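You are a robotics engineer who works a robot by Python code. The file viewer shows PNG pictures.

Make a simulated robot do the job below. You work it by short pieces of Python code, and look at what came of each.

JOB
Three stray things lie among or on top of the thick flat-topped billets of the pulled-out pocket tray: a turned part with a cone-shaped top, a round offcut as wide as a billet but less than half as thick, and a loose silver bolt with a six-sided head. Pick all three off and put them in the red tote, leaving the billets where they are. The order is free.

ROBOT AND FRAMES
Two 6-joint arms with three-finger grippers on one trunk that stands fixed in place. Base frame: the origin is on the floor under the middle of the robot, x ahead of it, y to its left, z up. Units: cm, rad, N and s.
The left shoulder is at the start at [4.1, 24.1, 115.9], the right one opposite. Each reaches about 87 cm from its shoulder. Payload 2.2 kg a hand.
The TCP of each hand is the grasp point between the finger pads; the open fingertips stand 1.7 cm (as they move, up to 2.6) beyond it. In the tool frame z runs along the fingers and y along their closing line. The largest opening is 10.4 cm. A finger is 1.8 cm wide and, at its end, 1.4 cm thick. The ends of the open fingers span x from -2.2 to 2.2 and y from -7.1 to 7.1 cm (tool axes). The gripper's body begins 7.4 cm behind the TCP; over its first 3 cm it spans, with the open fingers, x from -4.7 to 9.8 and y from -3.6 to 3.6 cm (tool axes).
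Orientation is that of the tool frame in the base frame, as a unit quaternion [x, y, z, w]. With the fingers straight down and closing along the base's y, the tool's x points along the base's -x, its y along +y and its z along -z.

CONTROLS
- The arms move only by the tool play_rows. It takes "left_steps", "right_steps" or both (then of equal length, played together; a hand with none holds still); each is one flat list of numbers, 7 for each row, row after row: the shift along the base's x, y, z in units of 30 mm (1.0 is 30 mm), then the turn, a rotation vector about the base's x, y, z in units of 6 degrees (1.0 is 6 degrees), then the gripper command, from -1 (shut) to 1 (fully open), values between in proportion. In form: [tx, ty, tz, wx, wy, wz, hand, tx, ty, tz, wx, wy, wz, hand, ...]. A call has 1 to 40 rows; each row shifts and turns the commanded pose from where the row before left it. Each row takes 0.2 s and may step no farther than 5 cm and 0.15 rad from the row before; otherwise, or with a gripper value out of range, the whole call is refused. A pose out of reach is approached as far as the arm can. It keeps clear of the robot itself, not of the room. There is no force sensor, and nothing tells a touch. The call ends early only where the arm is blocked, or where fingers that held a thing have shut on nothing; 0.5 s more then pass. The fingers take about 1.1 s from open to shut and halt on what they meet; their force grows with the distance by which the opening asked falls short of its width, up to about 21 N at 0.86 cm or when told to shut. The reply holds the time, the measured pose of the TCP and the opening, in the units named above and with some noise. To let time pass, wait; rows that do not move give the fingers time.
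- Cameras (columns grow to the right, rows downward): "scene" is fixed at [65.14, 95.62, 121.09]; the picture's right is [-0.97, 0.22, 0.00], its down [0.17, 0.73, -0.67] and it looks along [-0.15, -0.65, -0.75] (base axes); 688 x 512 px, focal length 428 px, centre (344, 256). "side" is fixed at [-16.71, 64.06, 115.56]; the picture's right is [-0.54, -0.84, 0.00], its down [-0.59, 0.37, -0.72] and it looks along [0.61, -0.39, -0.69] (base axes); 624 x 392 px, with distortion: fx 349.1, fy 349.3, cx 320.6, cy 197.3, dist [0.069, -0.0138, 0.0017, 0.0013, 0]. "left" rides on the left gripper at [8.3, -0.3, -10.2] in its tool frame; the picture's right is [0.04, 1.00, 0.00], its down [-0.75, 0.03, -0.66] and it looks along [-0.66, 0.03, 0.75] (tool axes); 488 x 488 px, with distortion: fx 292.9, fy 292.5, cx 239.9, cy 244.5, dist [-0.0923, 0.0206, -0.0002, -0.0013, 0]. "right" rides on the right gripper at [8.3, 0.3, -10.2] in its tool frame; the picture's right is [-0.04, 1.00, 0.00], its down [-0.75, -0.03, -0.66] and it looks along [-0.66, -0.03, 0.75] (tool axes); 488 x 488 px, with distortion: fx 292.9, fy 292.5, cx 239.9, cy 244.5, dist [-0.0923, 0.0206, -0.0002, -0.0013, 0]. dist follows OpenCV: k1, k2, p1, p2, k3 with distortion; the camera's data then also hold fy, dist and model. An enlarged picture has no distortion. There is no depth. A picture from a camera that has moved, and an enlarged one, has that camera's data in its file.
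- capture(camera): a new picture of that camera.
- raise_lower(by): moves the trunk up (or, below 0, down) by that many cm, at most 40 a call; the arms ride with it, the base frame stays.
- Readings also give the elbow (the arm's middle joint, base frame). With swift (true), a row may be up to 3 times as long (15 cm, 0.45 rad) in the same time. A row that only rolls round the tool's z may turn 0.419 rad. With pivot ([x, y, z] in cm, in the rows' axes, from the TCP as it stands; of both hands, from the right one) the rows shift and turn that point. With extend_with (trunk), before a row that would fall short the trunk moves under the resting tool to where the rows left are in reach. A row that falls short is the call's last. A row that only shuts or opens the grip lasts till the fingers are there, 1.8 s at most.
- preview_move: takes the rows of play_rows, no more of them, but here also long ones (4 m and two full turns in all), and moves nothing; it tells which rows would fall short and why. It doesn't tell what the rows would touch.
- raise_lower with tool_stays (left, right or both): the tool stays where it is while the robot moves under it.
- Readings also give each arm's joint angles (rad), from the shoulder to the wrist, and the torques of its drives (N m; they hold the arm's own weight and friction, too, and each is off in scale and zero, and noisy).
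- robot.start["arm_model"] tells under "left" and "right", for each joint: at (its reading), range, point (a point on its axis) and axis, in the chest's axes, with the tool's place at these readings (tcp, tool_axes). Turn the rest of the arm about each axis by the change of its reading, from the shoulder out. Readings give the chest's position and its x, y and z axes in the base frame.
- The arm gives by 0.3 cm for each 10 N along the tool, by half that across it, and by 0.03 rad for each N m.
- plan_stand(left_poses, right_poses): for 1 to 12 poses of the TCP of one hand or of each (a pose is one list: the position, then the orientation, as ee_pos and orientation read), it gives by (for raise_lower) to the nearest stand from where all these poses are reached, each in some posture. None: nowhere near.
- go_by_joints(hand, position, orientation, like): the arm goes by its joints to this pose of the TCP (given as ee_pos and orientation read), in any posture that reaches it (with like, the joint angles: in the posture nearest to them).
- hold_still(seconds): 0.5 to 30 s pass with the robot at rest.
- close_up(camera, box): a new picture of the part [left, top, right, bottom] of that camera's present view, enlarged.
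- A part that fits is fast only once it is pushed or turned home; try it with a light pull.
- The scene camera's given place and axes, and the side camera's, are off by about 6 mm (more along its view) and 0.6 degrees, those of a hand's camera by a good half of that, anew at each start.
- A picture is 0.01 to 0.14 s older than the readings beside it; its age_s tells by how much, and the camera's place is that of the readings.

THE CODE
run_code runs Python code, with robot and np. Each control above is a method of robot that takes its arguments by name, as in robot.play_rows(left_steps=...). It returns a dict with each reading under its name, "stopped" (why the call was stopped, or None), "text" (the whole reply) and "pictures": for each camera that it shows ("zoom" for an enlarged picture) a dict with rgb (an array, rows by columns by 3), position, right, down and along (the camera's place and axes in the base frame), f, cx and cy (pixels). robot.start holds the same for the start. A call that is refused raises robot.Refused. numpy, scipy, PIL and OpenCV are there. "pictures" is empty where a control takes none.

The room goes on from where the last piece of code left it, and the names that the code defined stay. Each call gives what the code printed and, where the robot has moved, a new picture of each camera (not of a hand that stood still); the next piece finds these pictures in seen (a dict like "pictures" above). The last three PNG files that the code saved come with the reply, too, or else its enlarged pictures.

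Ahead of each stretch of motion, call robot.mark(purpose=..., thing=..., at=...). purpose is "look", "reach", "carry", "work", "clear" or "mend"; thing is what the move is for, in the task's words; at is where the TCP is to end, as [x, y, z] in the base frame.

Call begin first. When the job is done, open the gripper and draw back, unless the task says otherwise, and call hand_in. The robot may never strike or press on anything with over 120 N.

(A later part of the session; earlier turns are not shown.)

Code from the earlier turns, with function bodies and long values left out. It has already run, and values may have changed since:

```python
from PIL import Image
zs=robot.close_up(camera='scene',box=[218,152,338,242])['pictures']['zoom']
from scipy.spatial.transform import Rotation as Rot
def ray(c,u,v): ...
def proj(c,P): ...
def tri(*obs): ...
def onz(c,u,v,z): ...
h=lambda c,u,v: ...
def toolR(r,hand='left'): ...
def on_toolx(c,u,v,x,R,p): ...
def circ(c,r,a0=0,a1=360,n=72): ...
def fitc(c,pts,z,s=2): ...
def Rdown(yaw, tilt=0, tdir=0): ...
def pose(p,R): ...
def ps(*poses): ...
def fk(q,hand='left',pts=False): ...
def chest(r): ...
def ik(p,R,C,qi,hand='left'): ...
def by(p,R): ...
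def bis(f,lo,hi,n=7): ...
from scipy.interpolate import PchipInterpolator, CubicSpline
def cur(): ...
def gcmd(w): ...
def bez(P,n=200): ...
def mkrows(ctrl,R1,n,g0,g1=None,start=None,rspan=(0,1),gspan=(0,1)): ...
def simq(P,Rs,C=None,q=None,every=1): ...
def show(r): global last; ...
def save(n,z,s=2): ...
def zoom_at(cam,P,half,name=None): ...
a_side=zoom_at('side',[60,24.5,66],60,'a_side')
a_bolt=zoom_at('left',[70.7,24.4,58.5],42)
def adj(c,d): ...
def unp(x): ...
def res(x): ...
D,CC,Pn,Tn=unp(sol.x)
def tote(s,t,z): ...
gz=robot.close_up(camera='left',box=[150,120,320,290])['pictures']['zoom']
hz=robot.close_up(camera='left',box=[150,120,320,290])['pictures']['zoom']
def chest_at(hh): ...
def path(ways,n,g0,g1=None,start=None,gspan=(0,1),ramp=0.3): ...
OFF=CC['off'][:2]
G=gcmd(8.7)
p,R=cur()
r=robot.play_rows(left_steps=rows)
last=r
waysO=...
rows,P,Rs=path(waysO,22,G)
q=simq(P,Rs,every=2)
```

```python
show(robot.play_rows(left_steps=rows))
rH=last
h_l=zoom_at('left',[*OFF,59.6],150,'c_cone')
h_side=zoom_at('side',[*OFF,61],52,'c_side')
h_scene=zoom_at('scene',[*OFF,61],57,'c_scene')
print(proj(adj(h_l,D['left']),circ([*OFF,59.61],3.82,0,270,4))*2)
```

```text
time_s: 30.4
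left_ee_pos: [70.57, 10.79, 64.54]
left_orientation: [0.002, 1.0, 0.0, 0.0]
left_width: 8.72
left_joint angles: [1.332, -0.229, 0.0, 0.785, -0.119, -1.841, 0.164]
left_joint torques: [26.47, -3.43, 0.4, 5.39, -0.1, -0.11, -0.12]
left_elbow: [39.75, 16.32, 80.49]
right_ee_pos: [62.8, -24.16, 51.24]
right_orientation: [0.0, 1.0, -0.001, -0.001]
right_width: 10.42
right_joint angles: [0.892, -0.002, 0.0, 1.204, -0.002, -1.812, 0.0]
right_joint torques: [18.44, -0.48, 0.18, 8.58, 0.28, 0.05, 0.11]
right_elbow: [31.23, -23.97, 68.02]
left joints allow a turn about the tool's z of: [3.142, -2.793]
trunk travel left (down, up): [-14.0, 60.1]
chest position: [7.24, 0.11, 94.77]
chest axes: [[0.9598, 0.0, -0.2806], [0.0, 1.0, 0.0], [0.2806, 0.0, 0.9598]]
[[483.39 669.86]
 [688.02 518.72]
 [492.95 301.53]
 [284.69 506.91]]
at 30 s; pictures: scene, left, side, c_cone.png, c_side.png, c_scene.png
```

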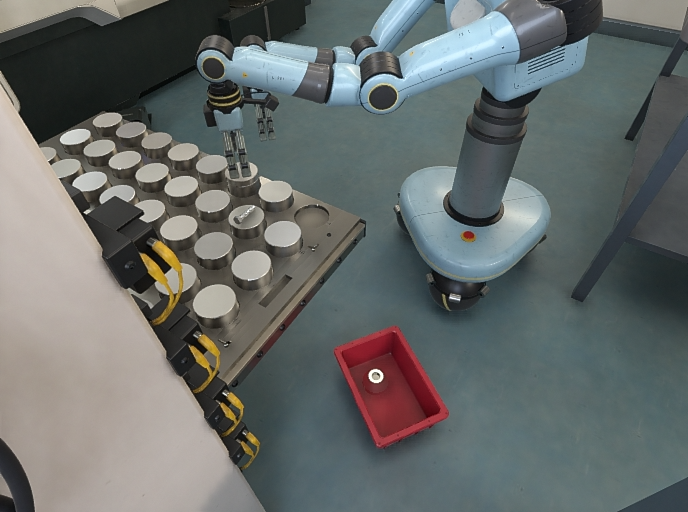

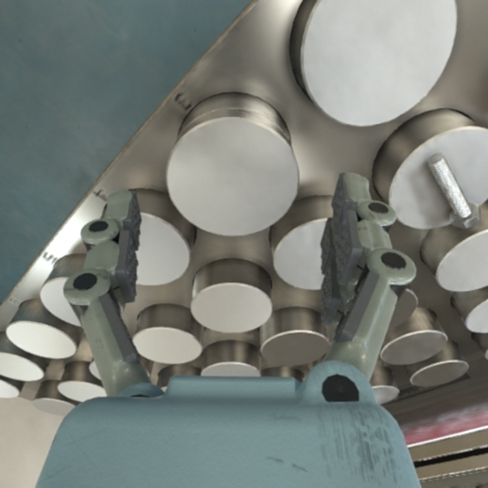

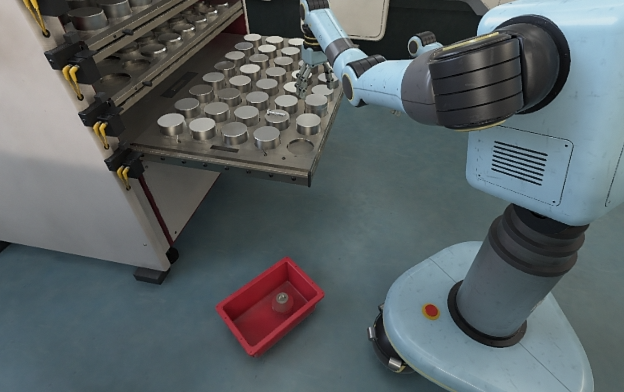

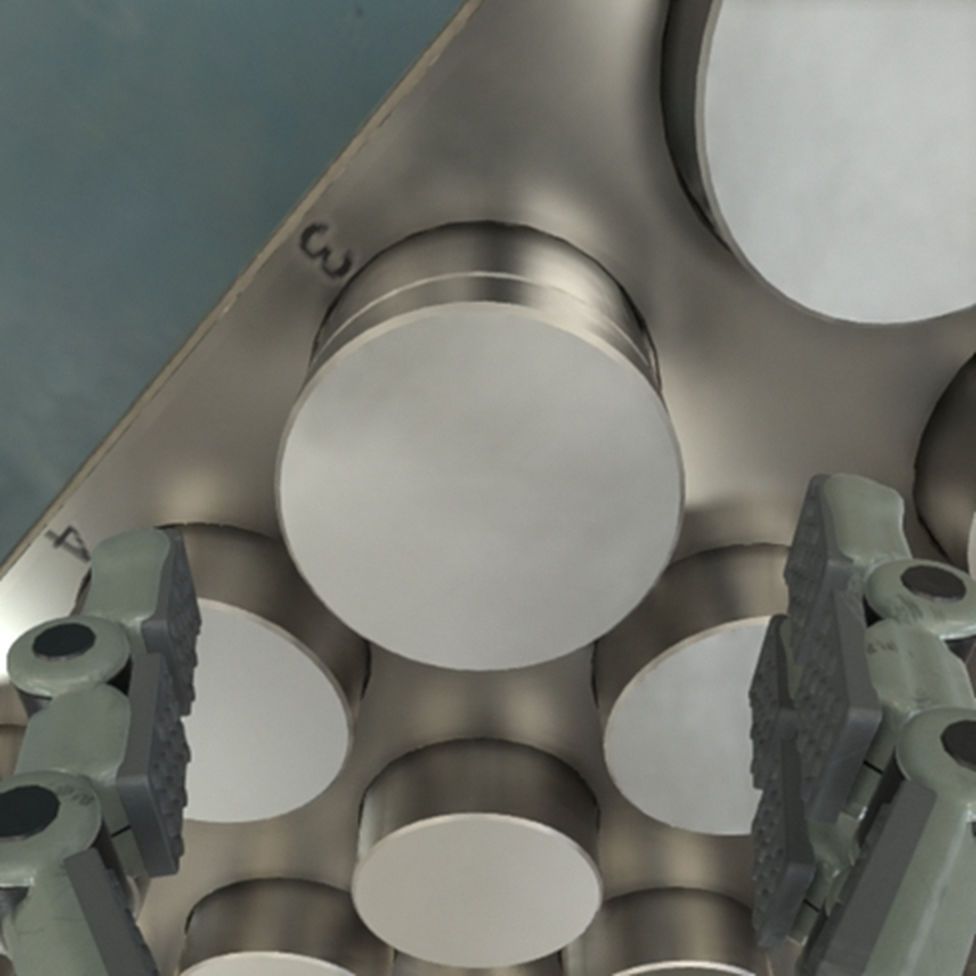

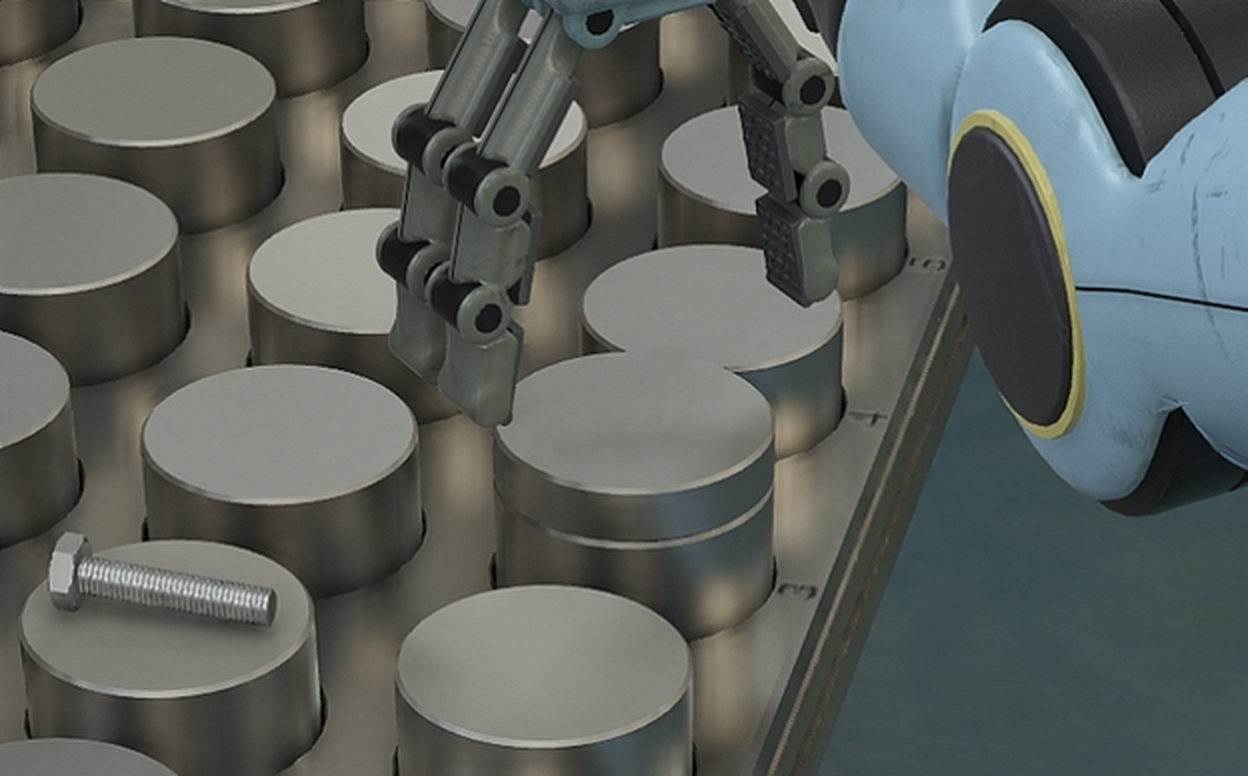

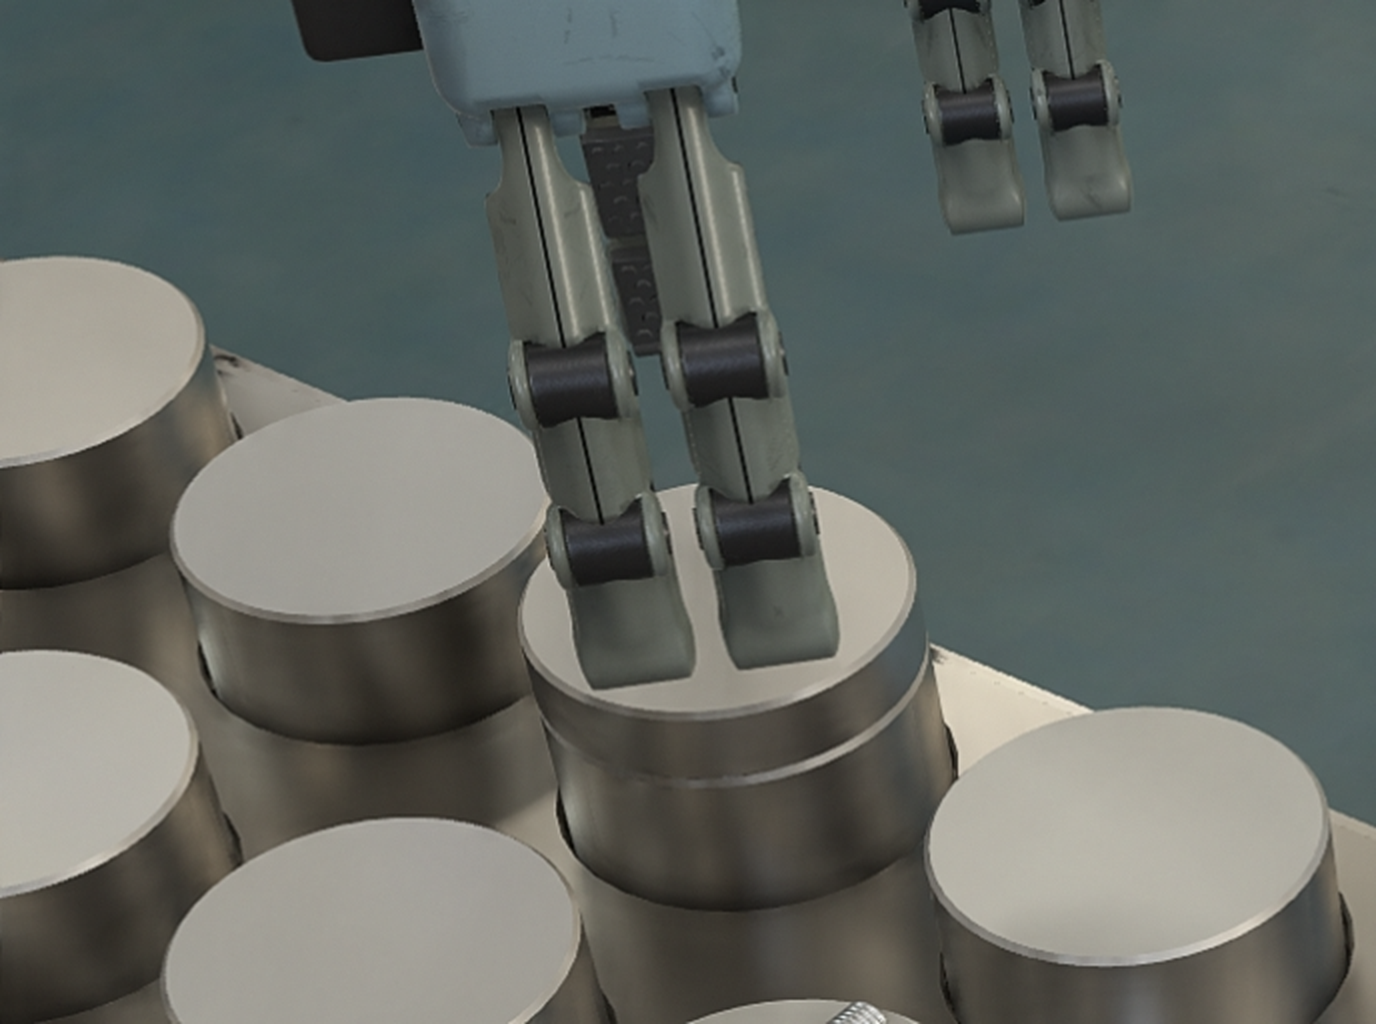

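```python
h_bolt=zoom_at('left',[70.7,24.4,58.5],60)
robot.mark(purpose='reach',thing='round offcut',at=[70.56,10.57,61.05])
rows,P,Rs=mkrows([[70.56,10.57,61.05]],Rdown(0),5,G)
r=robot.play_rows(left_steps=rows);last=r;print(r['stopped'],r['left_ee_pos'])
if abs(r['left_ee_pos'][2]-61.05)<.3:
    show(robot.play_rows(left_steps=[0,0,0,0,0,0,-1]))
rI=last
i_l=zoom_at('left',[*OFF,59.6],150,'c_cone')
i_side=zoom_at('side',[*OFF,61],52,'c_side')
i_scene=zoom_at('scene',[*OFF,61],57,'c_scene')
```

```text
None [70.51, 10.52, 61.08]
time_s: 33.6
left_ee_pos: [70.55, 10.55, 61.11]
left_orientation: [-0.003, 1.0, 0.0, -0.001]
left_width: 7.28
left_joint angles: [1.314, -0.227, 0.0, 0.714, -0.119, -1.756, 0.18]
left_joint torques: [27.01, -2.82, -0.09, 5.6, -0.16, -0.17, -0.1]
left_elbow: [39.36, 16.2, 79.76]
right_ee_pos: [62.81, -24.16, 51.25]
right_orientation: [0.0, 1.0, -0.001, -0.001]
right_width: 10.42
right_joint angles: [0.892, -0.002, 0.0, 1.204, -0.002, -1.813, 0.0]
right_joint torques: [18.04, -1.1, 0.32, 8.72, 0.17, 0.12, 0.11]
right_elbow: [31.23, -23.97, 68.02]
left joints allow a turn about the tool's z of: [3.142, -2.793]
trunk travel left (down, up): [-14.0, 60.1]
chest position: [7.25, 0.1, 94.77]
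chest axes: [[0.9598, 0.0, -0.2806], [0.0, 1.0, 0.0001], [0.2806, -0.0001, 0.9598]]
at 34 s; pictures: scene, left, side, c_cone.png, c_side.png, c_scene.png
```

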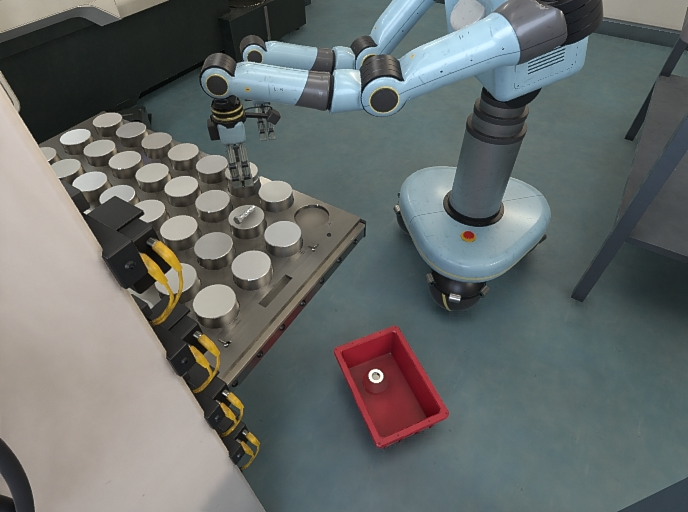

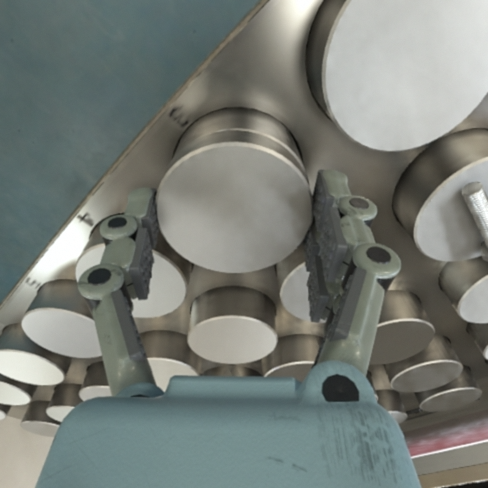

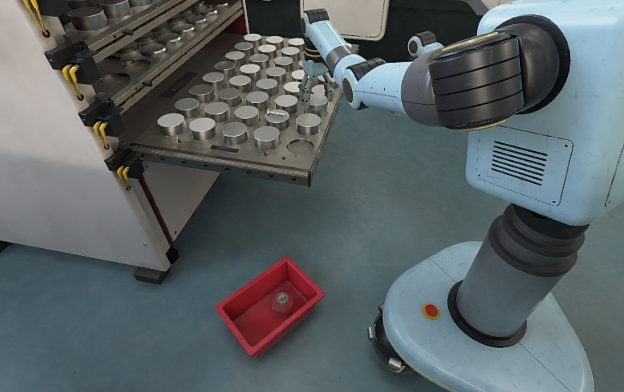

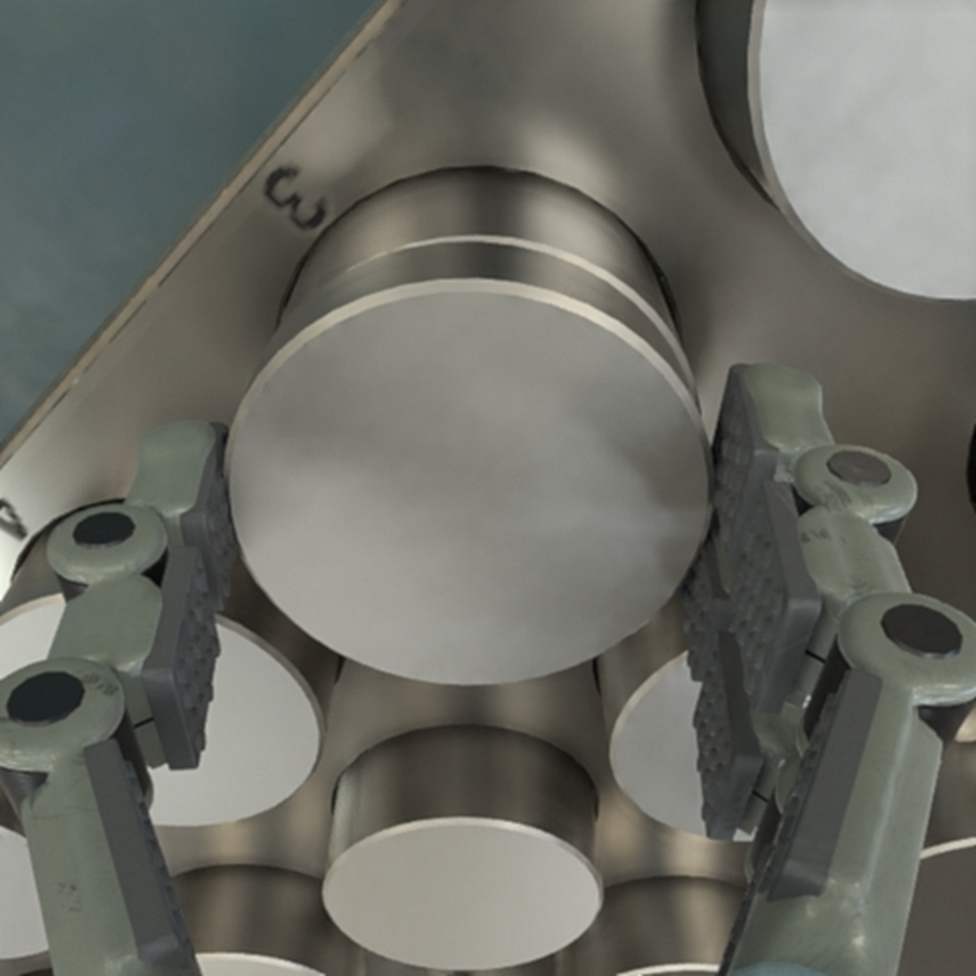

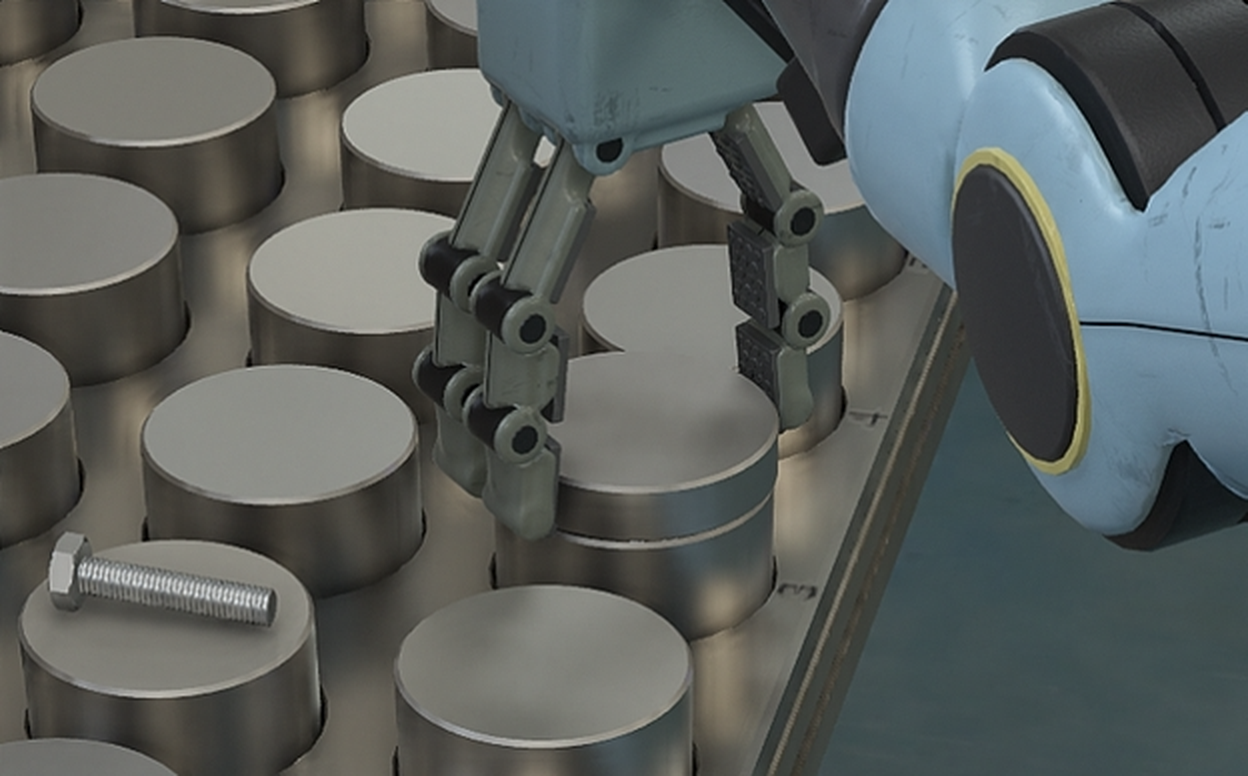

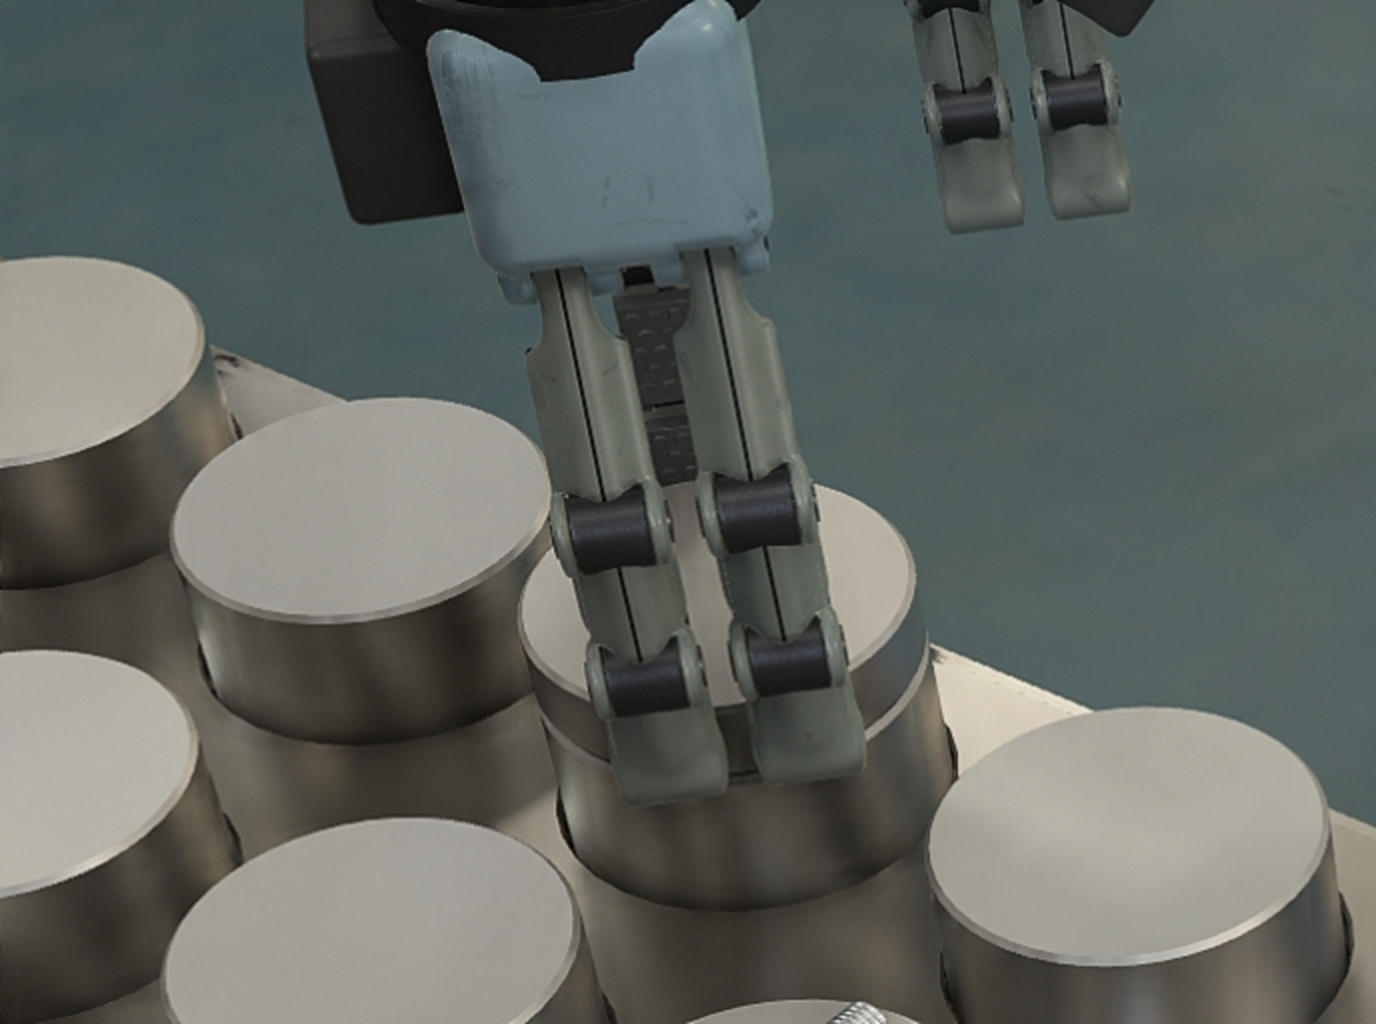

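```python
tgO=tote(4.8,-1.0,3.3)
robot.mark(purpose='carry',thing='round offcut',at=[float(x) for x in tgO])
p,_=cur()
rows,P,Rs=mkrows([p+[0,0,3.5]],None,5,-1)
show(robot.play_rows(left_steps=rows))
i_side=zoom_at('side',[*OFF,61],52,'c_side')
ways=[([57,25,65.5],Rdown(0,28,0)),([45.5,38,62],Rdown(0,24,10)),([41,43.5,48],Rdown(-5,5,10)),([40.5,45,35],Rdown(-10))]
rows,P,Rs=path(ways,26,-1)
q=simq(P,Rs,every=2)
print(robot.preview_move(left_steps=rows)['text'])
```

```text
time_s: 34.9
left_ee_pos: [70.54, 10.5, 64.67]
left_orientation: [-0.003, 1.0, 0.0, -0.001]
left_width: 7.28
left_joint angles: [1.337, -0.234, 0.0, 0.778, -0.119, -1.841, 0.178]
left_joint torques: [28.86, -4.27, 0.01, 6.12, -0.29, -0.2, -0.1]
left_elbow: [39.59, 15.95, 80.23]
right_ee_pos: [62.81, -24.16, 51.24]
right_orientation: [0.0, 1.0, -0.001, -0.001]
right_width: 10.42
right_joint angles: [0.892, -0.002, 0.0, 1.204, -0.002, -1.813, 0.0]
right_joint torques: [18.07, -0.96, 0.2, 8.73, 0.16, 0.09, 0.11]
right_elbow: [31.23, -23.97, 68.02]
left joints allow a turn about the tool's z of: [3.142, -2.793]
trunk travel left (down, up): [-14.0, 60.1]
chest position: [7.25, 0.11, 94.77]
chest axes: [[0.9598, 0.0, -0.2807], [0.0, 1.0, 0.0], [0.2807, 0.0, 0.9598]]
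max step 3.553253254211328 0.08182273656088833
[70.54 10.5  64.67] [ 1.34 -0.23  0.76 -0.12 -1.84  0.18] 0.0 elbow [39.75 16.27 80.58]
[69.83 11.24 64.8 ] [ 1.26 -0.23  0.93 -0.14 -1.87  0.15] 0.0 elbow [38.51 16.22 78.13]
[67.75 13.4  65.09] [ 1.09 -0.23  1.27 -0.2  -1.91  0.08] 0.0 elbow [35.3  16.27 73.29]
[64.45 16.91 65.37] [ 0.89 -0.21  1.62 -0.21 -1.91 -0.01] 0.0 elbow [30.84 17.2  68.43]
[60.16 21.54 65.49] [ 0.71 -0.1   1.92 -0.11 -1.89 -0.04] 0.0 elbow [26.11 20.74 64.47]
[55.42 26.75 65.42] [ 0.58  0.12  2.11  0.12 -1.92  0.06] 0.0 elbow [22.14 28.32 62.61]
[50.75 31.97 64.48] [ 0.44  0.42  2.23  0.38 -1.88  0.24] 0.0 elbow [17.15 38.13 63.77]
[46.31 37.04 62.59] [ 0.24  0.8   2.28  0.63 -1.67  0.47] 0.0 elbow [11.07 48.83 70.23]
[43.27 40.58 58.2 ] [ 0.07  1.    2.2   0.78 -1.48  0.5 ] 0.0 elbow [ 8.25 53.09 75.49]
[41.63 42.5  52.48] [ 0.08  0.89  2.04  0.78 -1.52  0.3 ] 0.0 elbow [ 7.66 50.79 72.38]
[40.87 43.84 46.11] [ 0.12  0.73  1.84  0.7  -1.54  0.08] 0.0 elbow [ 7.87 47.17 68.6 ]
[40.59 44.65 40.34] [ 0.16  0.62  1.64  0.61 -1.49 -0.1 ] 0.0 elbow [ 8.69 44.11 66.13]
[40.51 44.95 36.4 ] [ 0.2   0.55  1.5   0.55 -1.42 -0.2 ] 0.0 elbow [ 9.59 42.17 64.85]
[40.5 45.  35. ] [ 0.21  0.53  1.45  0.54 -1.39 -0.24] 0.0 elbow [ 9.97 41.52 64.47]
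every row is in reach
at 35 s; pictures: scene, left, side, c_side.png
```

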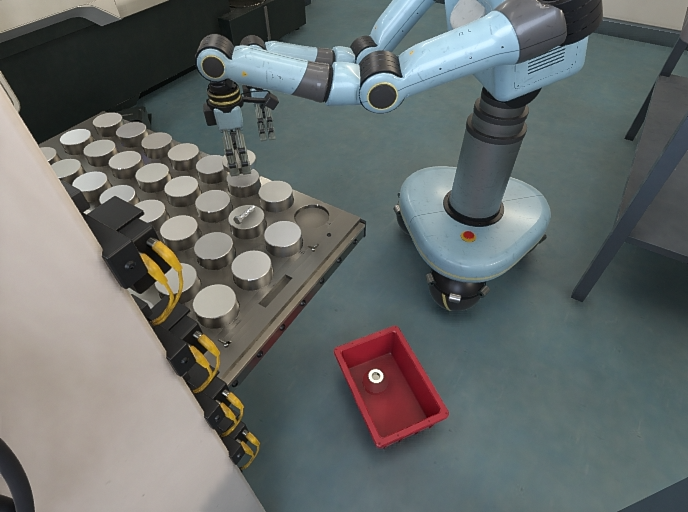

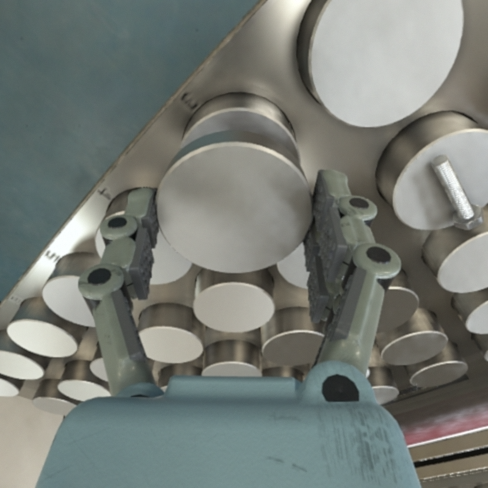

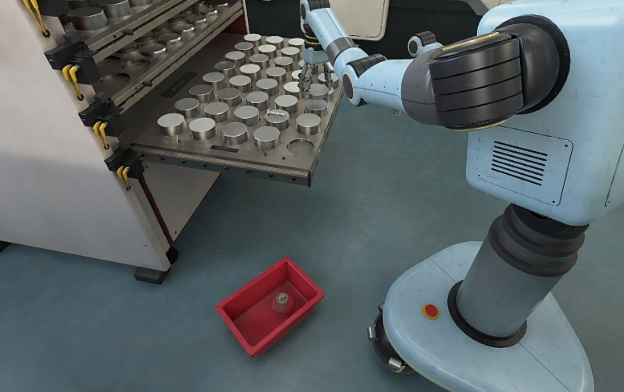

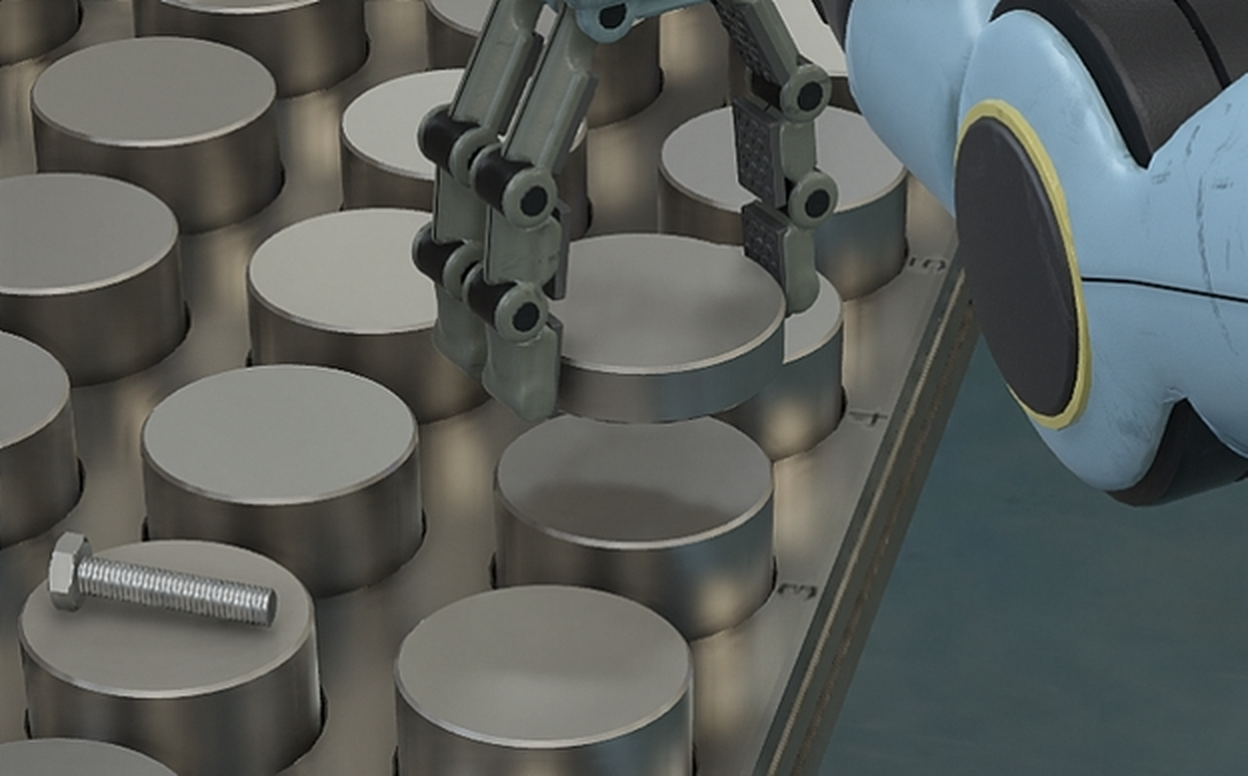

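```python
tgO=tote(5.7,-0.4,3.75);RO=Rdown(-35,7,45)
robot.mark(purpose='carry',thing='round offcut',at=[float(x) for x in tgO])
ways=[([57,25,65.5],Rdown(0,28,0)),([45.5,38,62],Rdown(-5,24,10)),([41,45,48],Rdown(-20,9,30)),(tote(4.5,-.4,34),RO)]
rows,P,Rs=path(ways,27,-1)
pv=robot.preview_move(left_steps=rows)['text'];print(pv)
if pv.startswith('every'):
    r=robot.play_rows(left_steps=rows);last=r;print(r['stopped'],r['left_ee_pos'],r['left_width'])
    if r['stopped'] is None and r['left_width']>6.8:
        show(robot.raise_lower(by=-14))
        rows,P,Rs=mkrows([tgO+[0,0,9],tgO],RO,13,-1)
        q=simq(P,Rs,every=3)
        print(robot.preview_move(left_steps=rows)['text'])
```

```text
max step 3.5920271818905576 0.08179296745441403
every row is in reach
None [40.64, 49.66, 34.0] 7.28
time_s: 42.9
left_ee_pos: [40.63, 49.72, 20.13]
left_orientation: [0.301, 0.952, 0.054, 0.028]
left_width: 7.28
left_joint angles: [0.208, 0.667, 0.0, 1.534, 0.585, -1.171, -0.606]
left_joint torques: [7.28, 18.47, 0.04, 4.29, -0.44, 0.18, -0.21]
left_elbow: [9.43, 45.27, 53.36]
right_ee_pos: [62.82, -24.13, 37.35]
right_orientation: [0.0, 1.0, -0.001, 0.0]
right_width: 10.42
right_joint angles: [0.951, 0.0, 0.0, 1.463, -0.002, -1.922, 0.0]
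right_joint torques: [15.79, -1.41, 0.27, 8.48, 0.15, 0.18, 0.13]
right_elbow: [31.94, -24.27, 50.51]
trunk travel left (down, up): [0.0, 74.1]
chest position: [12.34, 0.09, 80.88]
chest axes: [[0.8811, -0.0001, -0.4729], [0.0, 1.0, -0.0002], [0.4729, 0.0002, 0.8811]]
[40.63 49.72 20.13] [ 0.21  0.66  1.53  0.58 -1.17 -0.6 ] 0.0 elbow [ 9.44 45.33 53.17]
[40.57 50.02 18.08] [ 0.24  0.62  1.45  0.56 -1.13 -0.65] 0.0 elbow [10.03 44.25 52.26]
[40.47 50.55 12.95] [ 0.33  0.54  1.22  0.52 -1.01 -0.77] 0.0 elbow [12.27 41.7  50.36]
[40.42 50.83  7.3 ] [ 0.47  0.45  0.88  0.5  -0.83 -0.92] 0.0 elbow [16.5  39.18 49.05]
[40.41 50.88  3.99] [ 0.62  0.41  0.56  0.53 -0.68 -1.06] 0.0 elbow [21.05 37.79 49.1 ]
[40.41 50.88  3.75] [ 0.63  0.4   0.53  0.53 -0.66 -1.08] 0.0 elbow [21.56 37.69 49.18]
every row is in reach
at 43 s; pictures: scene, right, left, side
```

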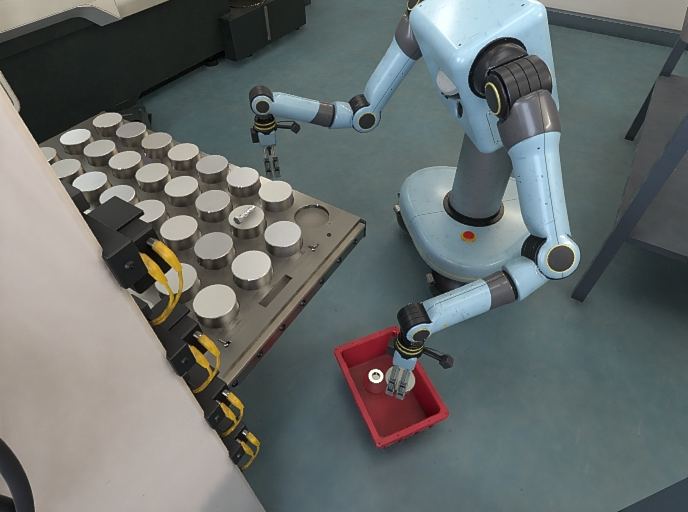

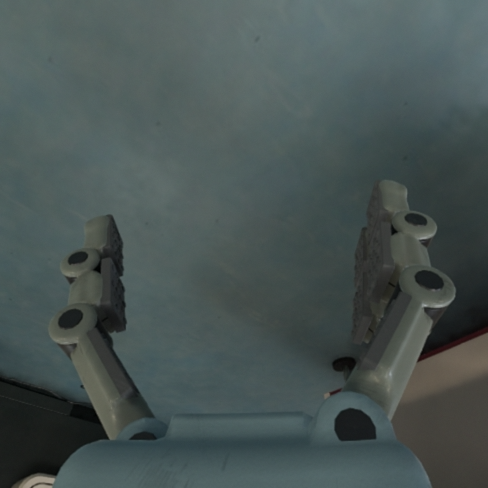

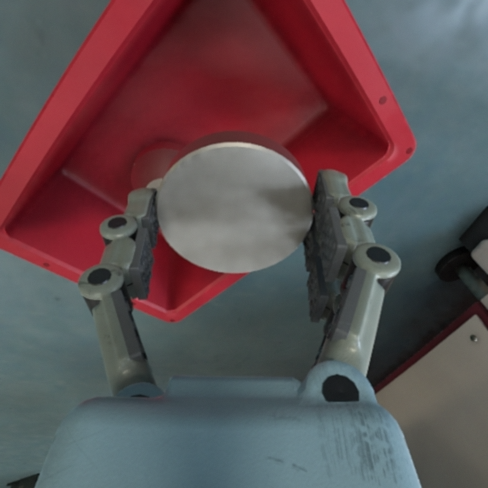

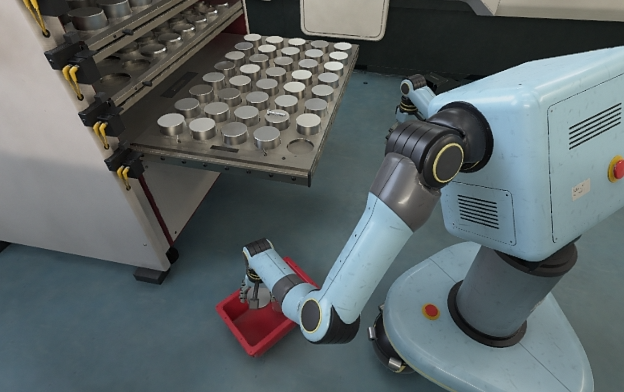

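```python
tgO=tote(5.7,-0.4,3.55);RO=Rdown(-35,4.5,45)
rows,P,Rs=mkrows([tgO+[0,0,9],tgO],RO,13,-1)
q=simq(P,Rs,every=13)
pv=robot.preview_move(left_steps=rows)['text'];print(pv)
if pv.startswith('every'):
    robot.mark(purpose='carry',thing='round offcut',at=[float(x) for x in tgO])
    show(robot.play_rows(left_steps=rows))
    zoom_at('scene',[41,48,5],70,'f_scene');zoom_at('side',[41,48,5],60,'f_side')
```

```text
[40.63 49.72 20.13] [ 0.21  0.66  1.53  0.58 -1.17 -0.6 ] 0.0 elbow [ 9.44 45.33 53.17]
[40.41 50.88  3.55] [ 0.71  0.41  0.4   0.58 -0.66 -1.16] 0.0 elbow [23.81 37.73 49.83]
every row is in reach
time_s: 46.5
left_ee_pos: [40.34, 50.93, 3.34]
left_orientation: [0.3, 0.953, 0.037, 0.02]
left_width: 7.28
left_joint angles: [0.707, 0.407, 0.0, 0.407, 0.588, -0.656, -1.162]
left_joint torques: [10.45, 15.88, 0.52, 2.88, -0.17, -0.02, -0.08]
left_elbow: [23.6, 37.81, 50.04]
right_ee_pos: [62.83, -24.14, 37.09]
right_orientation: [0.0, 1.0, -0.001, -0.001]
right_width: 10.42
right_joint angles: [0.951, 0.0, 0.0, 1.459, -0.002, -1.92, 0.0]
right_joint torques: [15.8, -0.9, 0.14, 8.53, 0.18, 0.15, 0.12]
right_elbow: [31.94, -24.27, 50.51]
left joints allow a turn about the tool's z of: [1.745, -4.363]
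trunk travel left (down, up): [0.0, 74.1]
chest position: [12.35, 0.09, 80.87]
chest axes: [[0.881, -0.0001, -0.473], [0.0, 1.0, -0.0002], [0.473, 0.0002, 0.881]]
at 47 s; pictures: scene, left, side, f_scene.png, f_side.png
```

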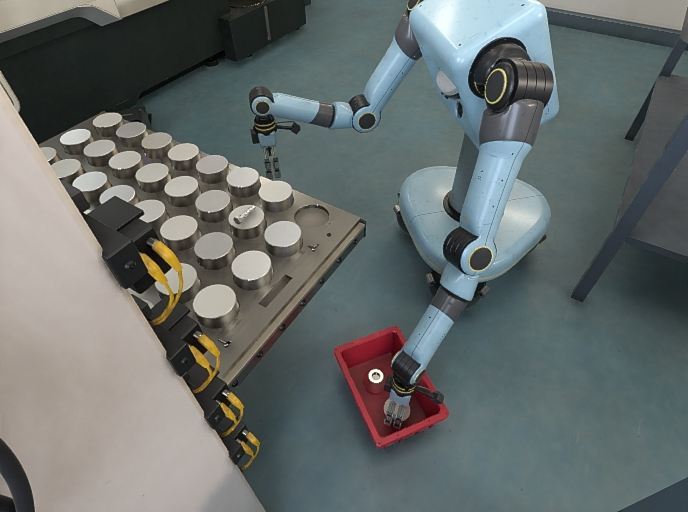

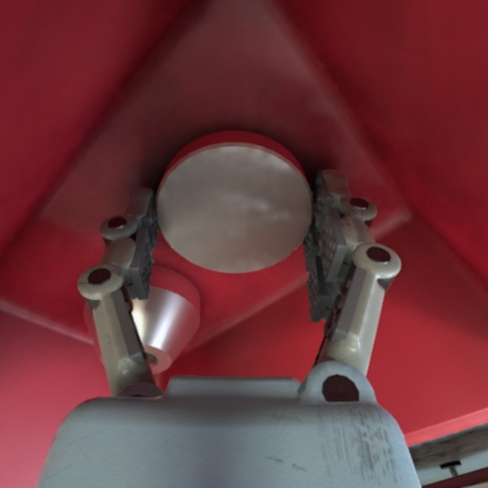

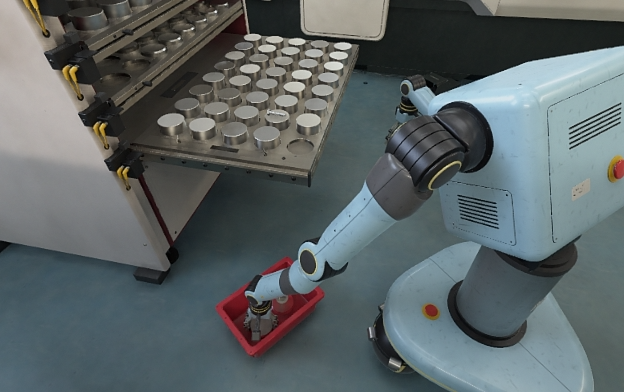

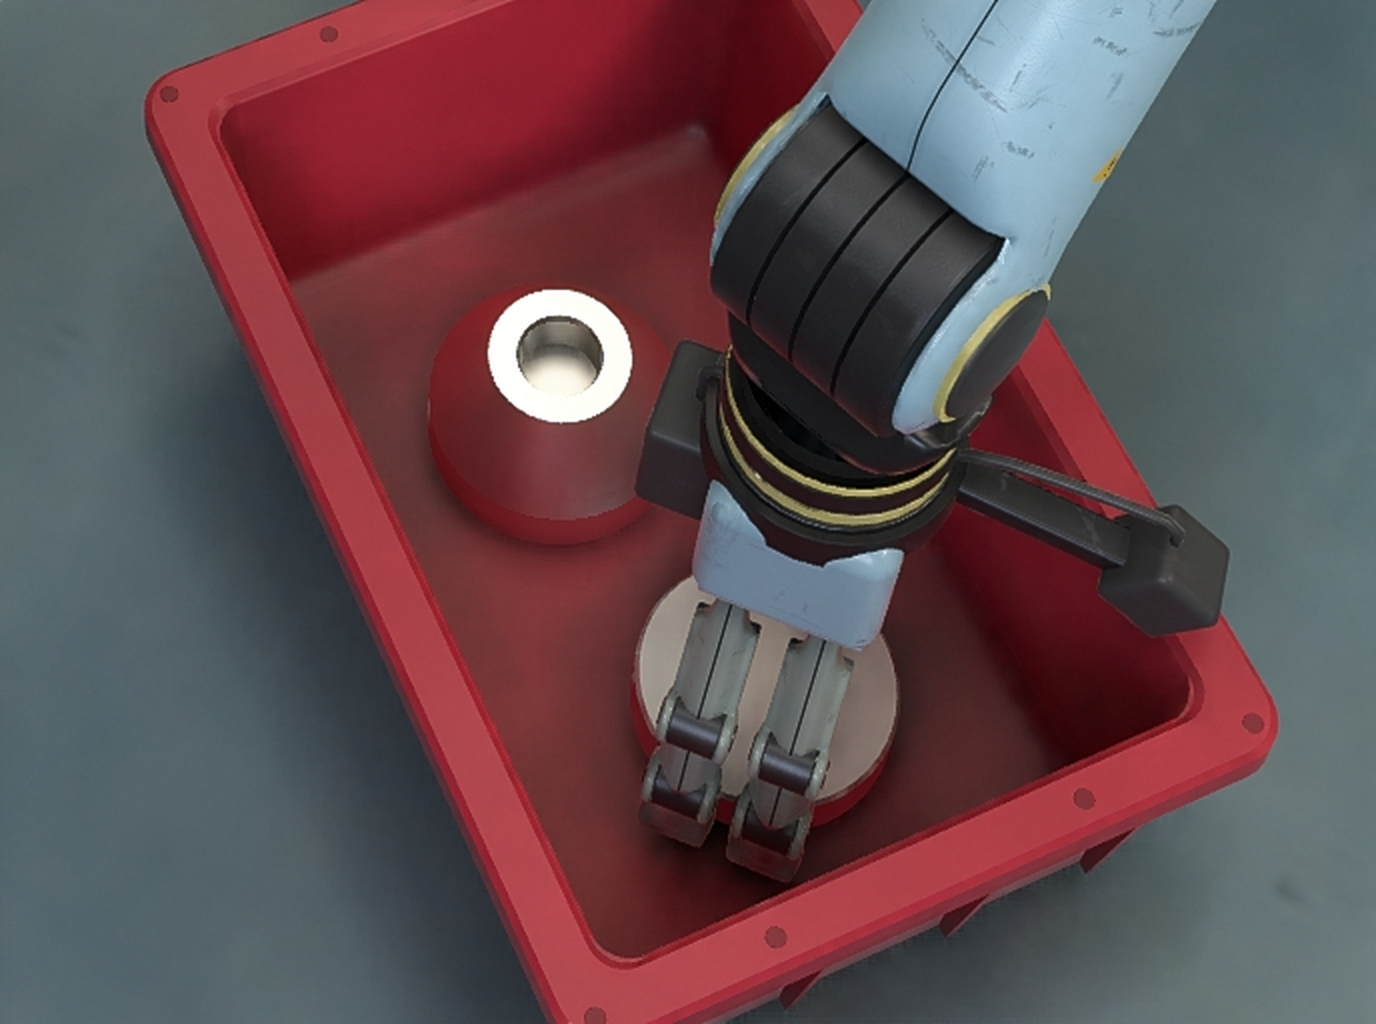

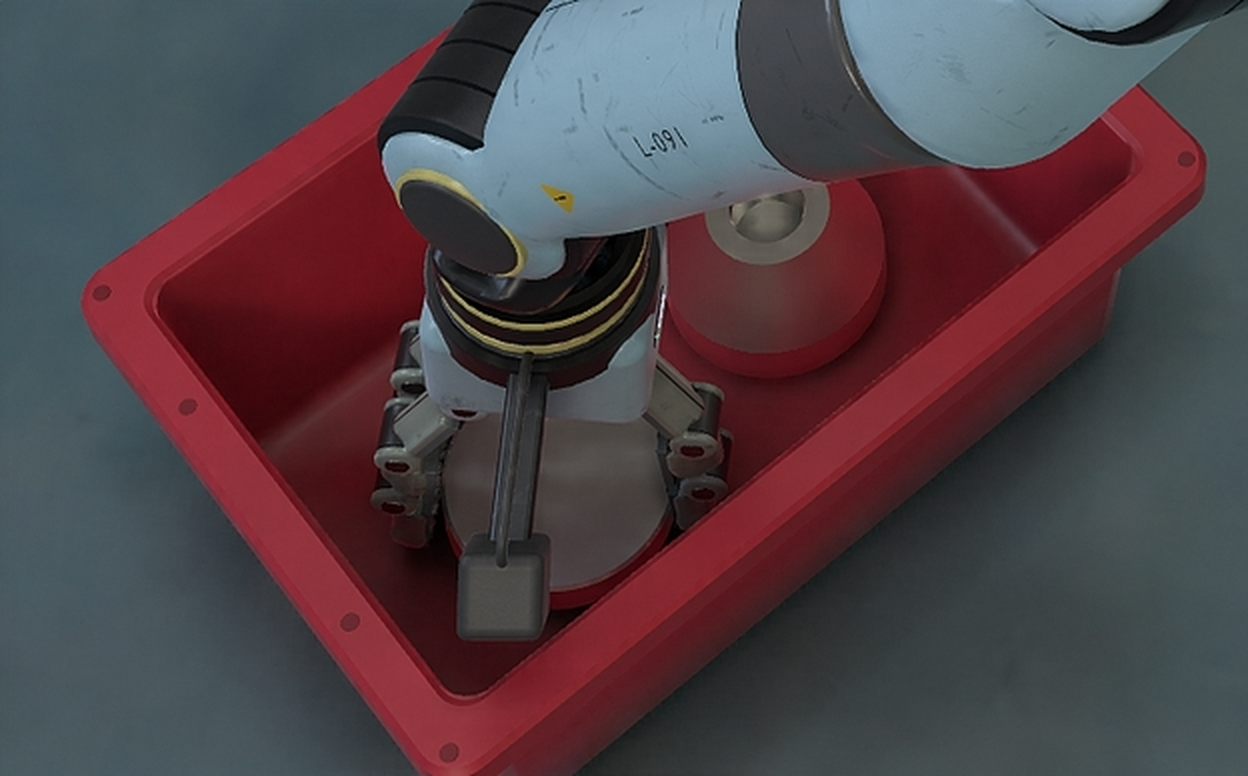

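```python
robot.mark(purpose='clear',thing='round offcut',at=[41.5,45,22])
r=robot.play_rows(left_steps=[0,0,0,0,0,0,gcmd(8.3)]);last=r;print(r['stopped'],r['left_ee_pos'],r['left_width'])
save('a_bolt',a_bolt);save('h_bolt',h_bolt)
print(tri(h(adj(zs,D['scene']),216,785),h(adj(a_side,D['side']),379,411)))
print(tri(h(adj(zs,D['scene']),417,626),h(adj(a_side,D['side']),567,443)))
```

```text
None [40.44, 50.87, 3.41] 8.32
(array([72.76, 26.48, 58.97]), array([0.05, 0.05]))
(array([68.84, 22.32, 58.56]), array([0.01, 0.01]))
at 47 s; pictures: scene, left, side, a_bolt.png, h_bolt.png
```

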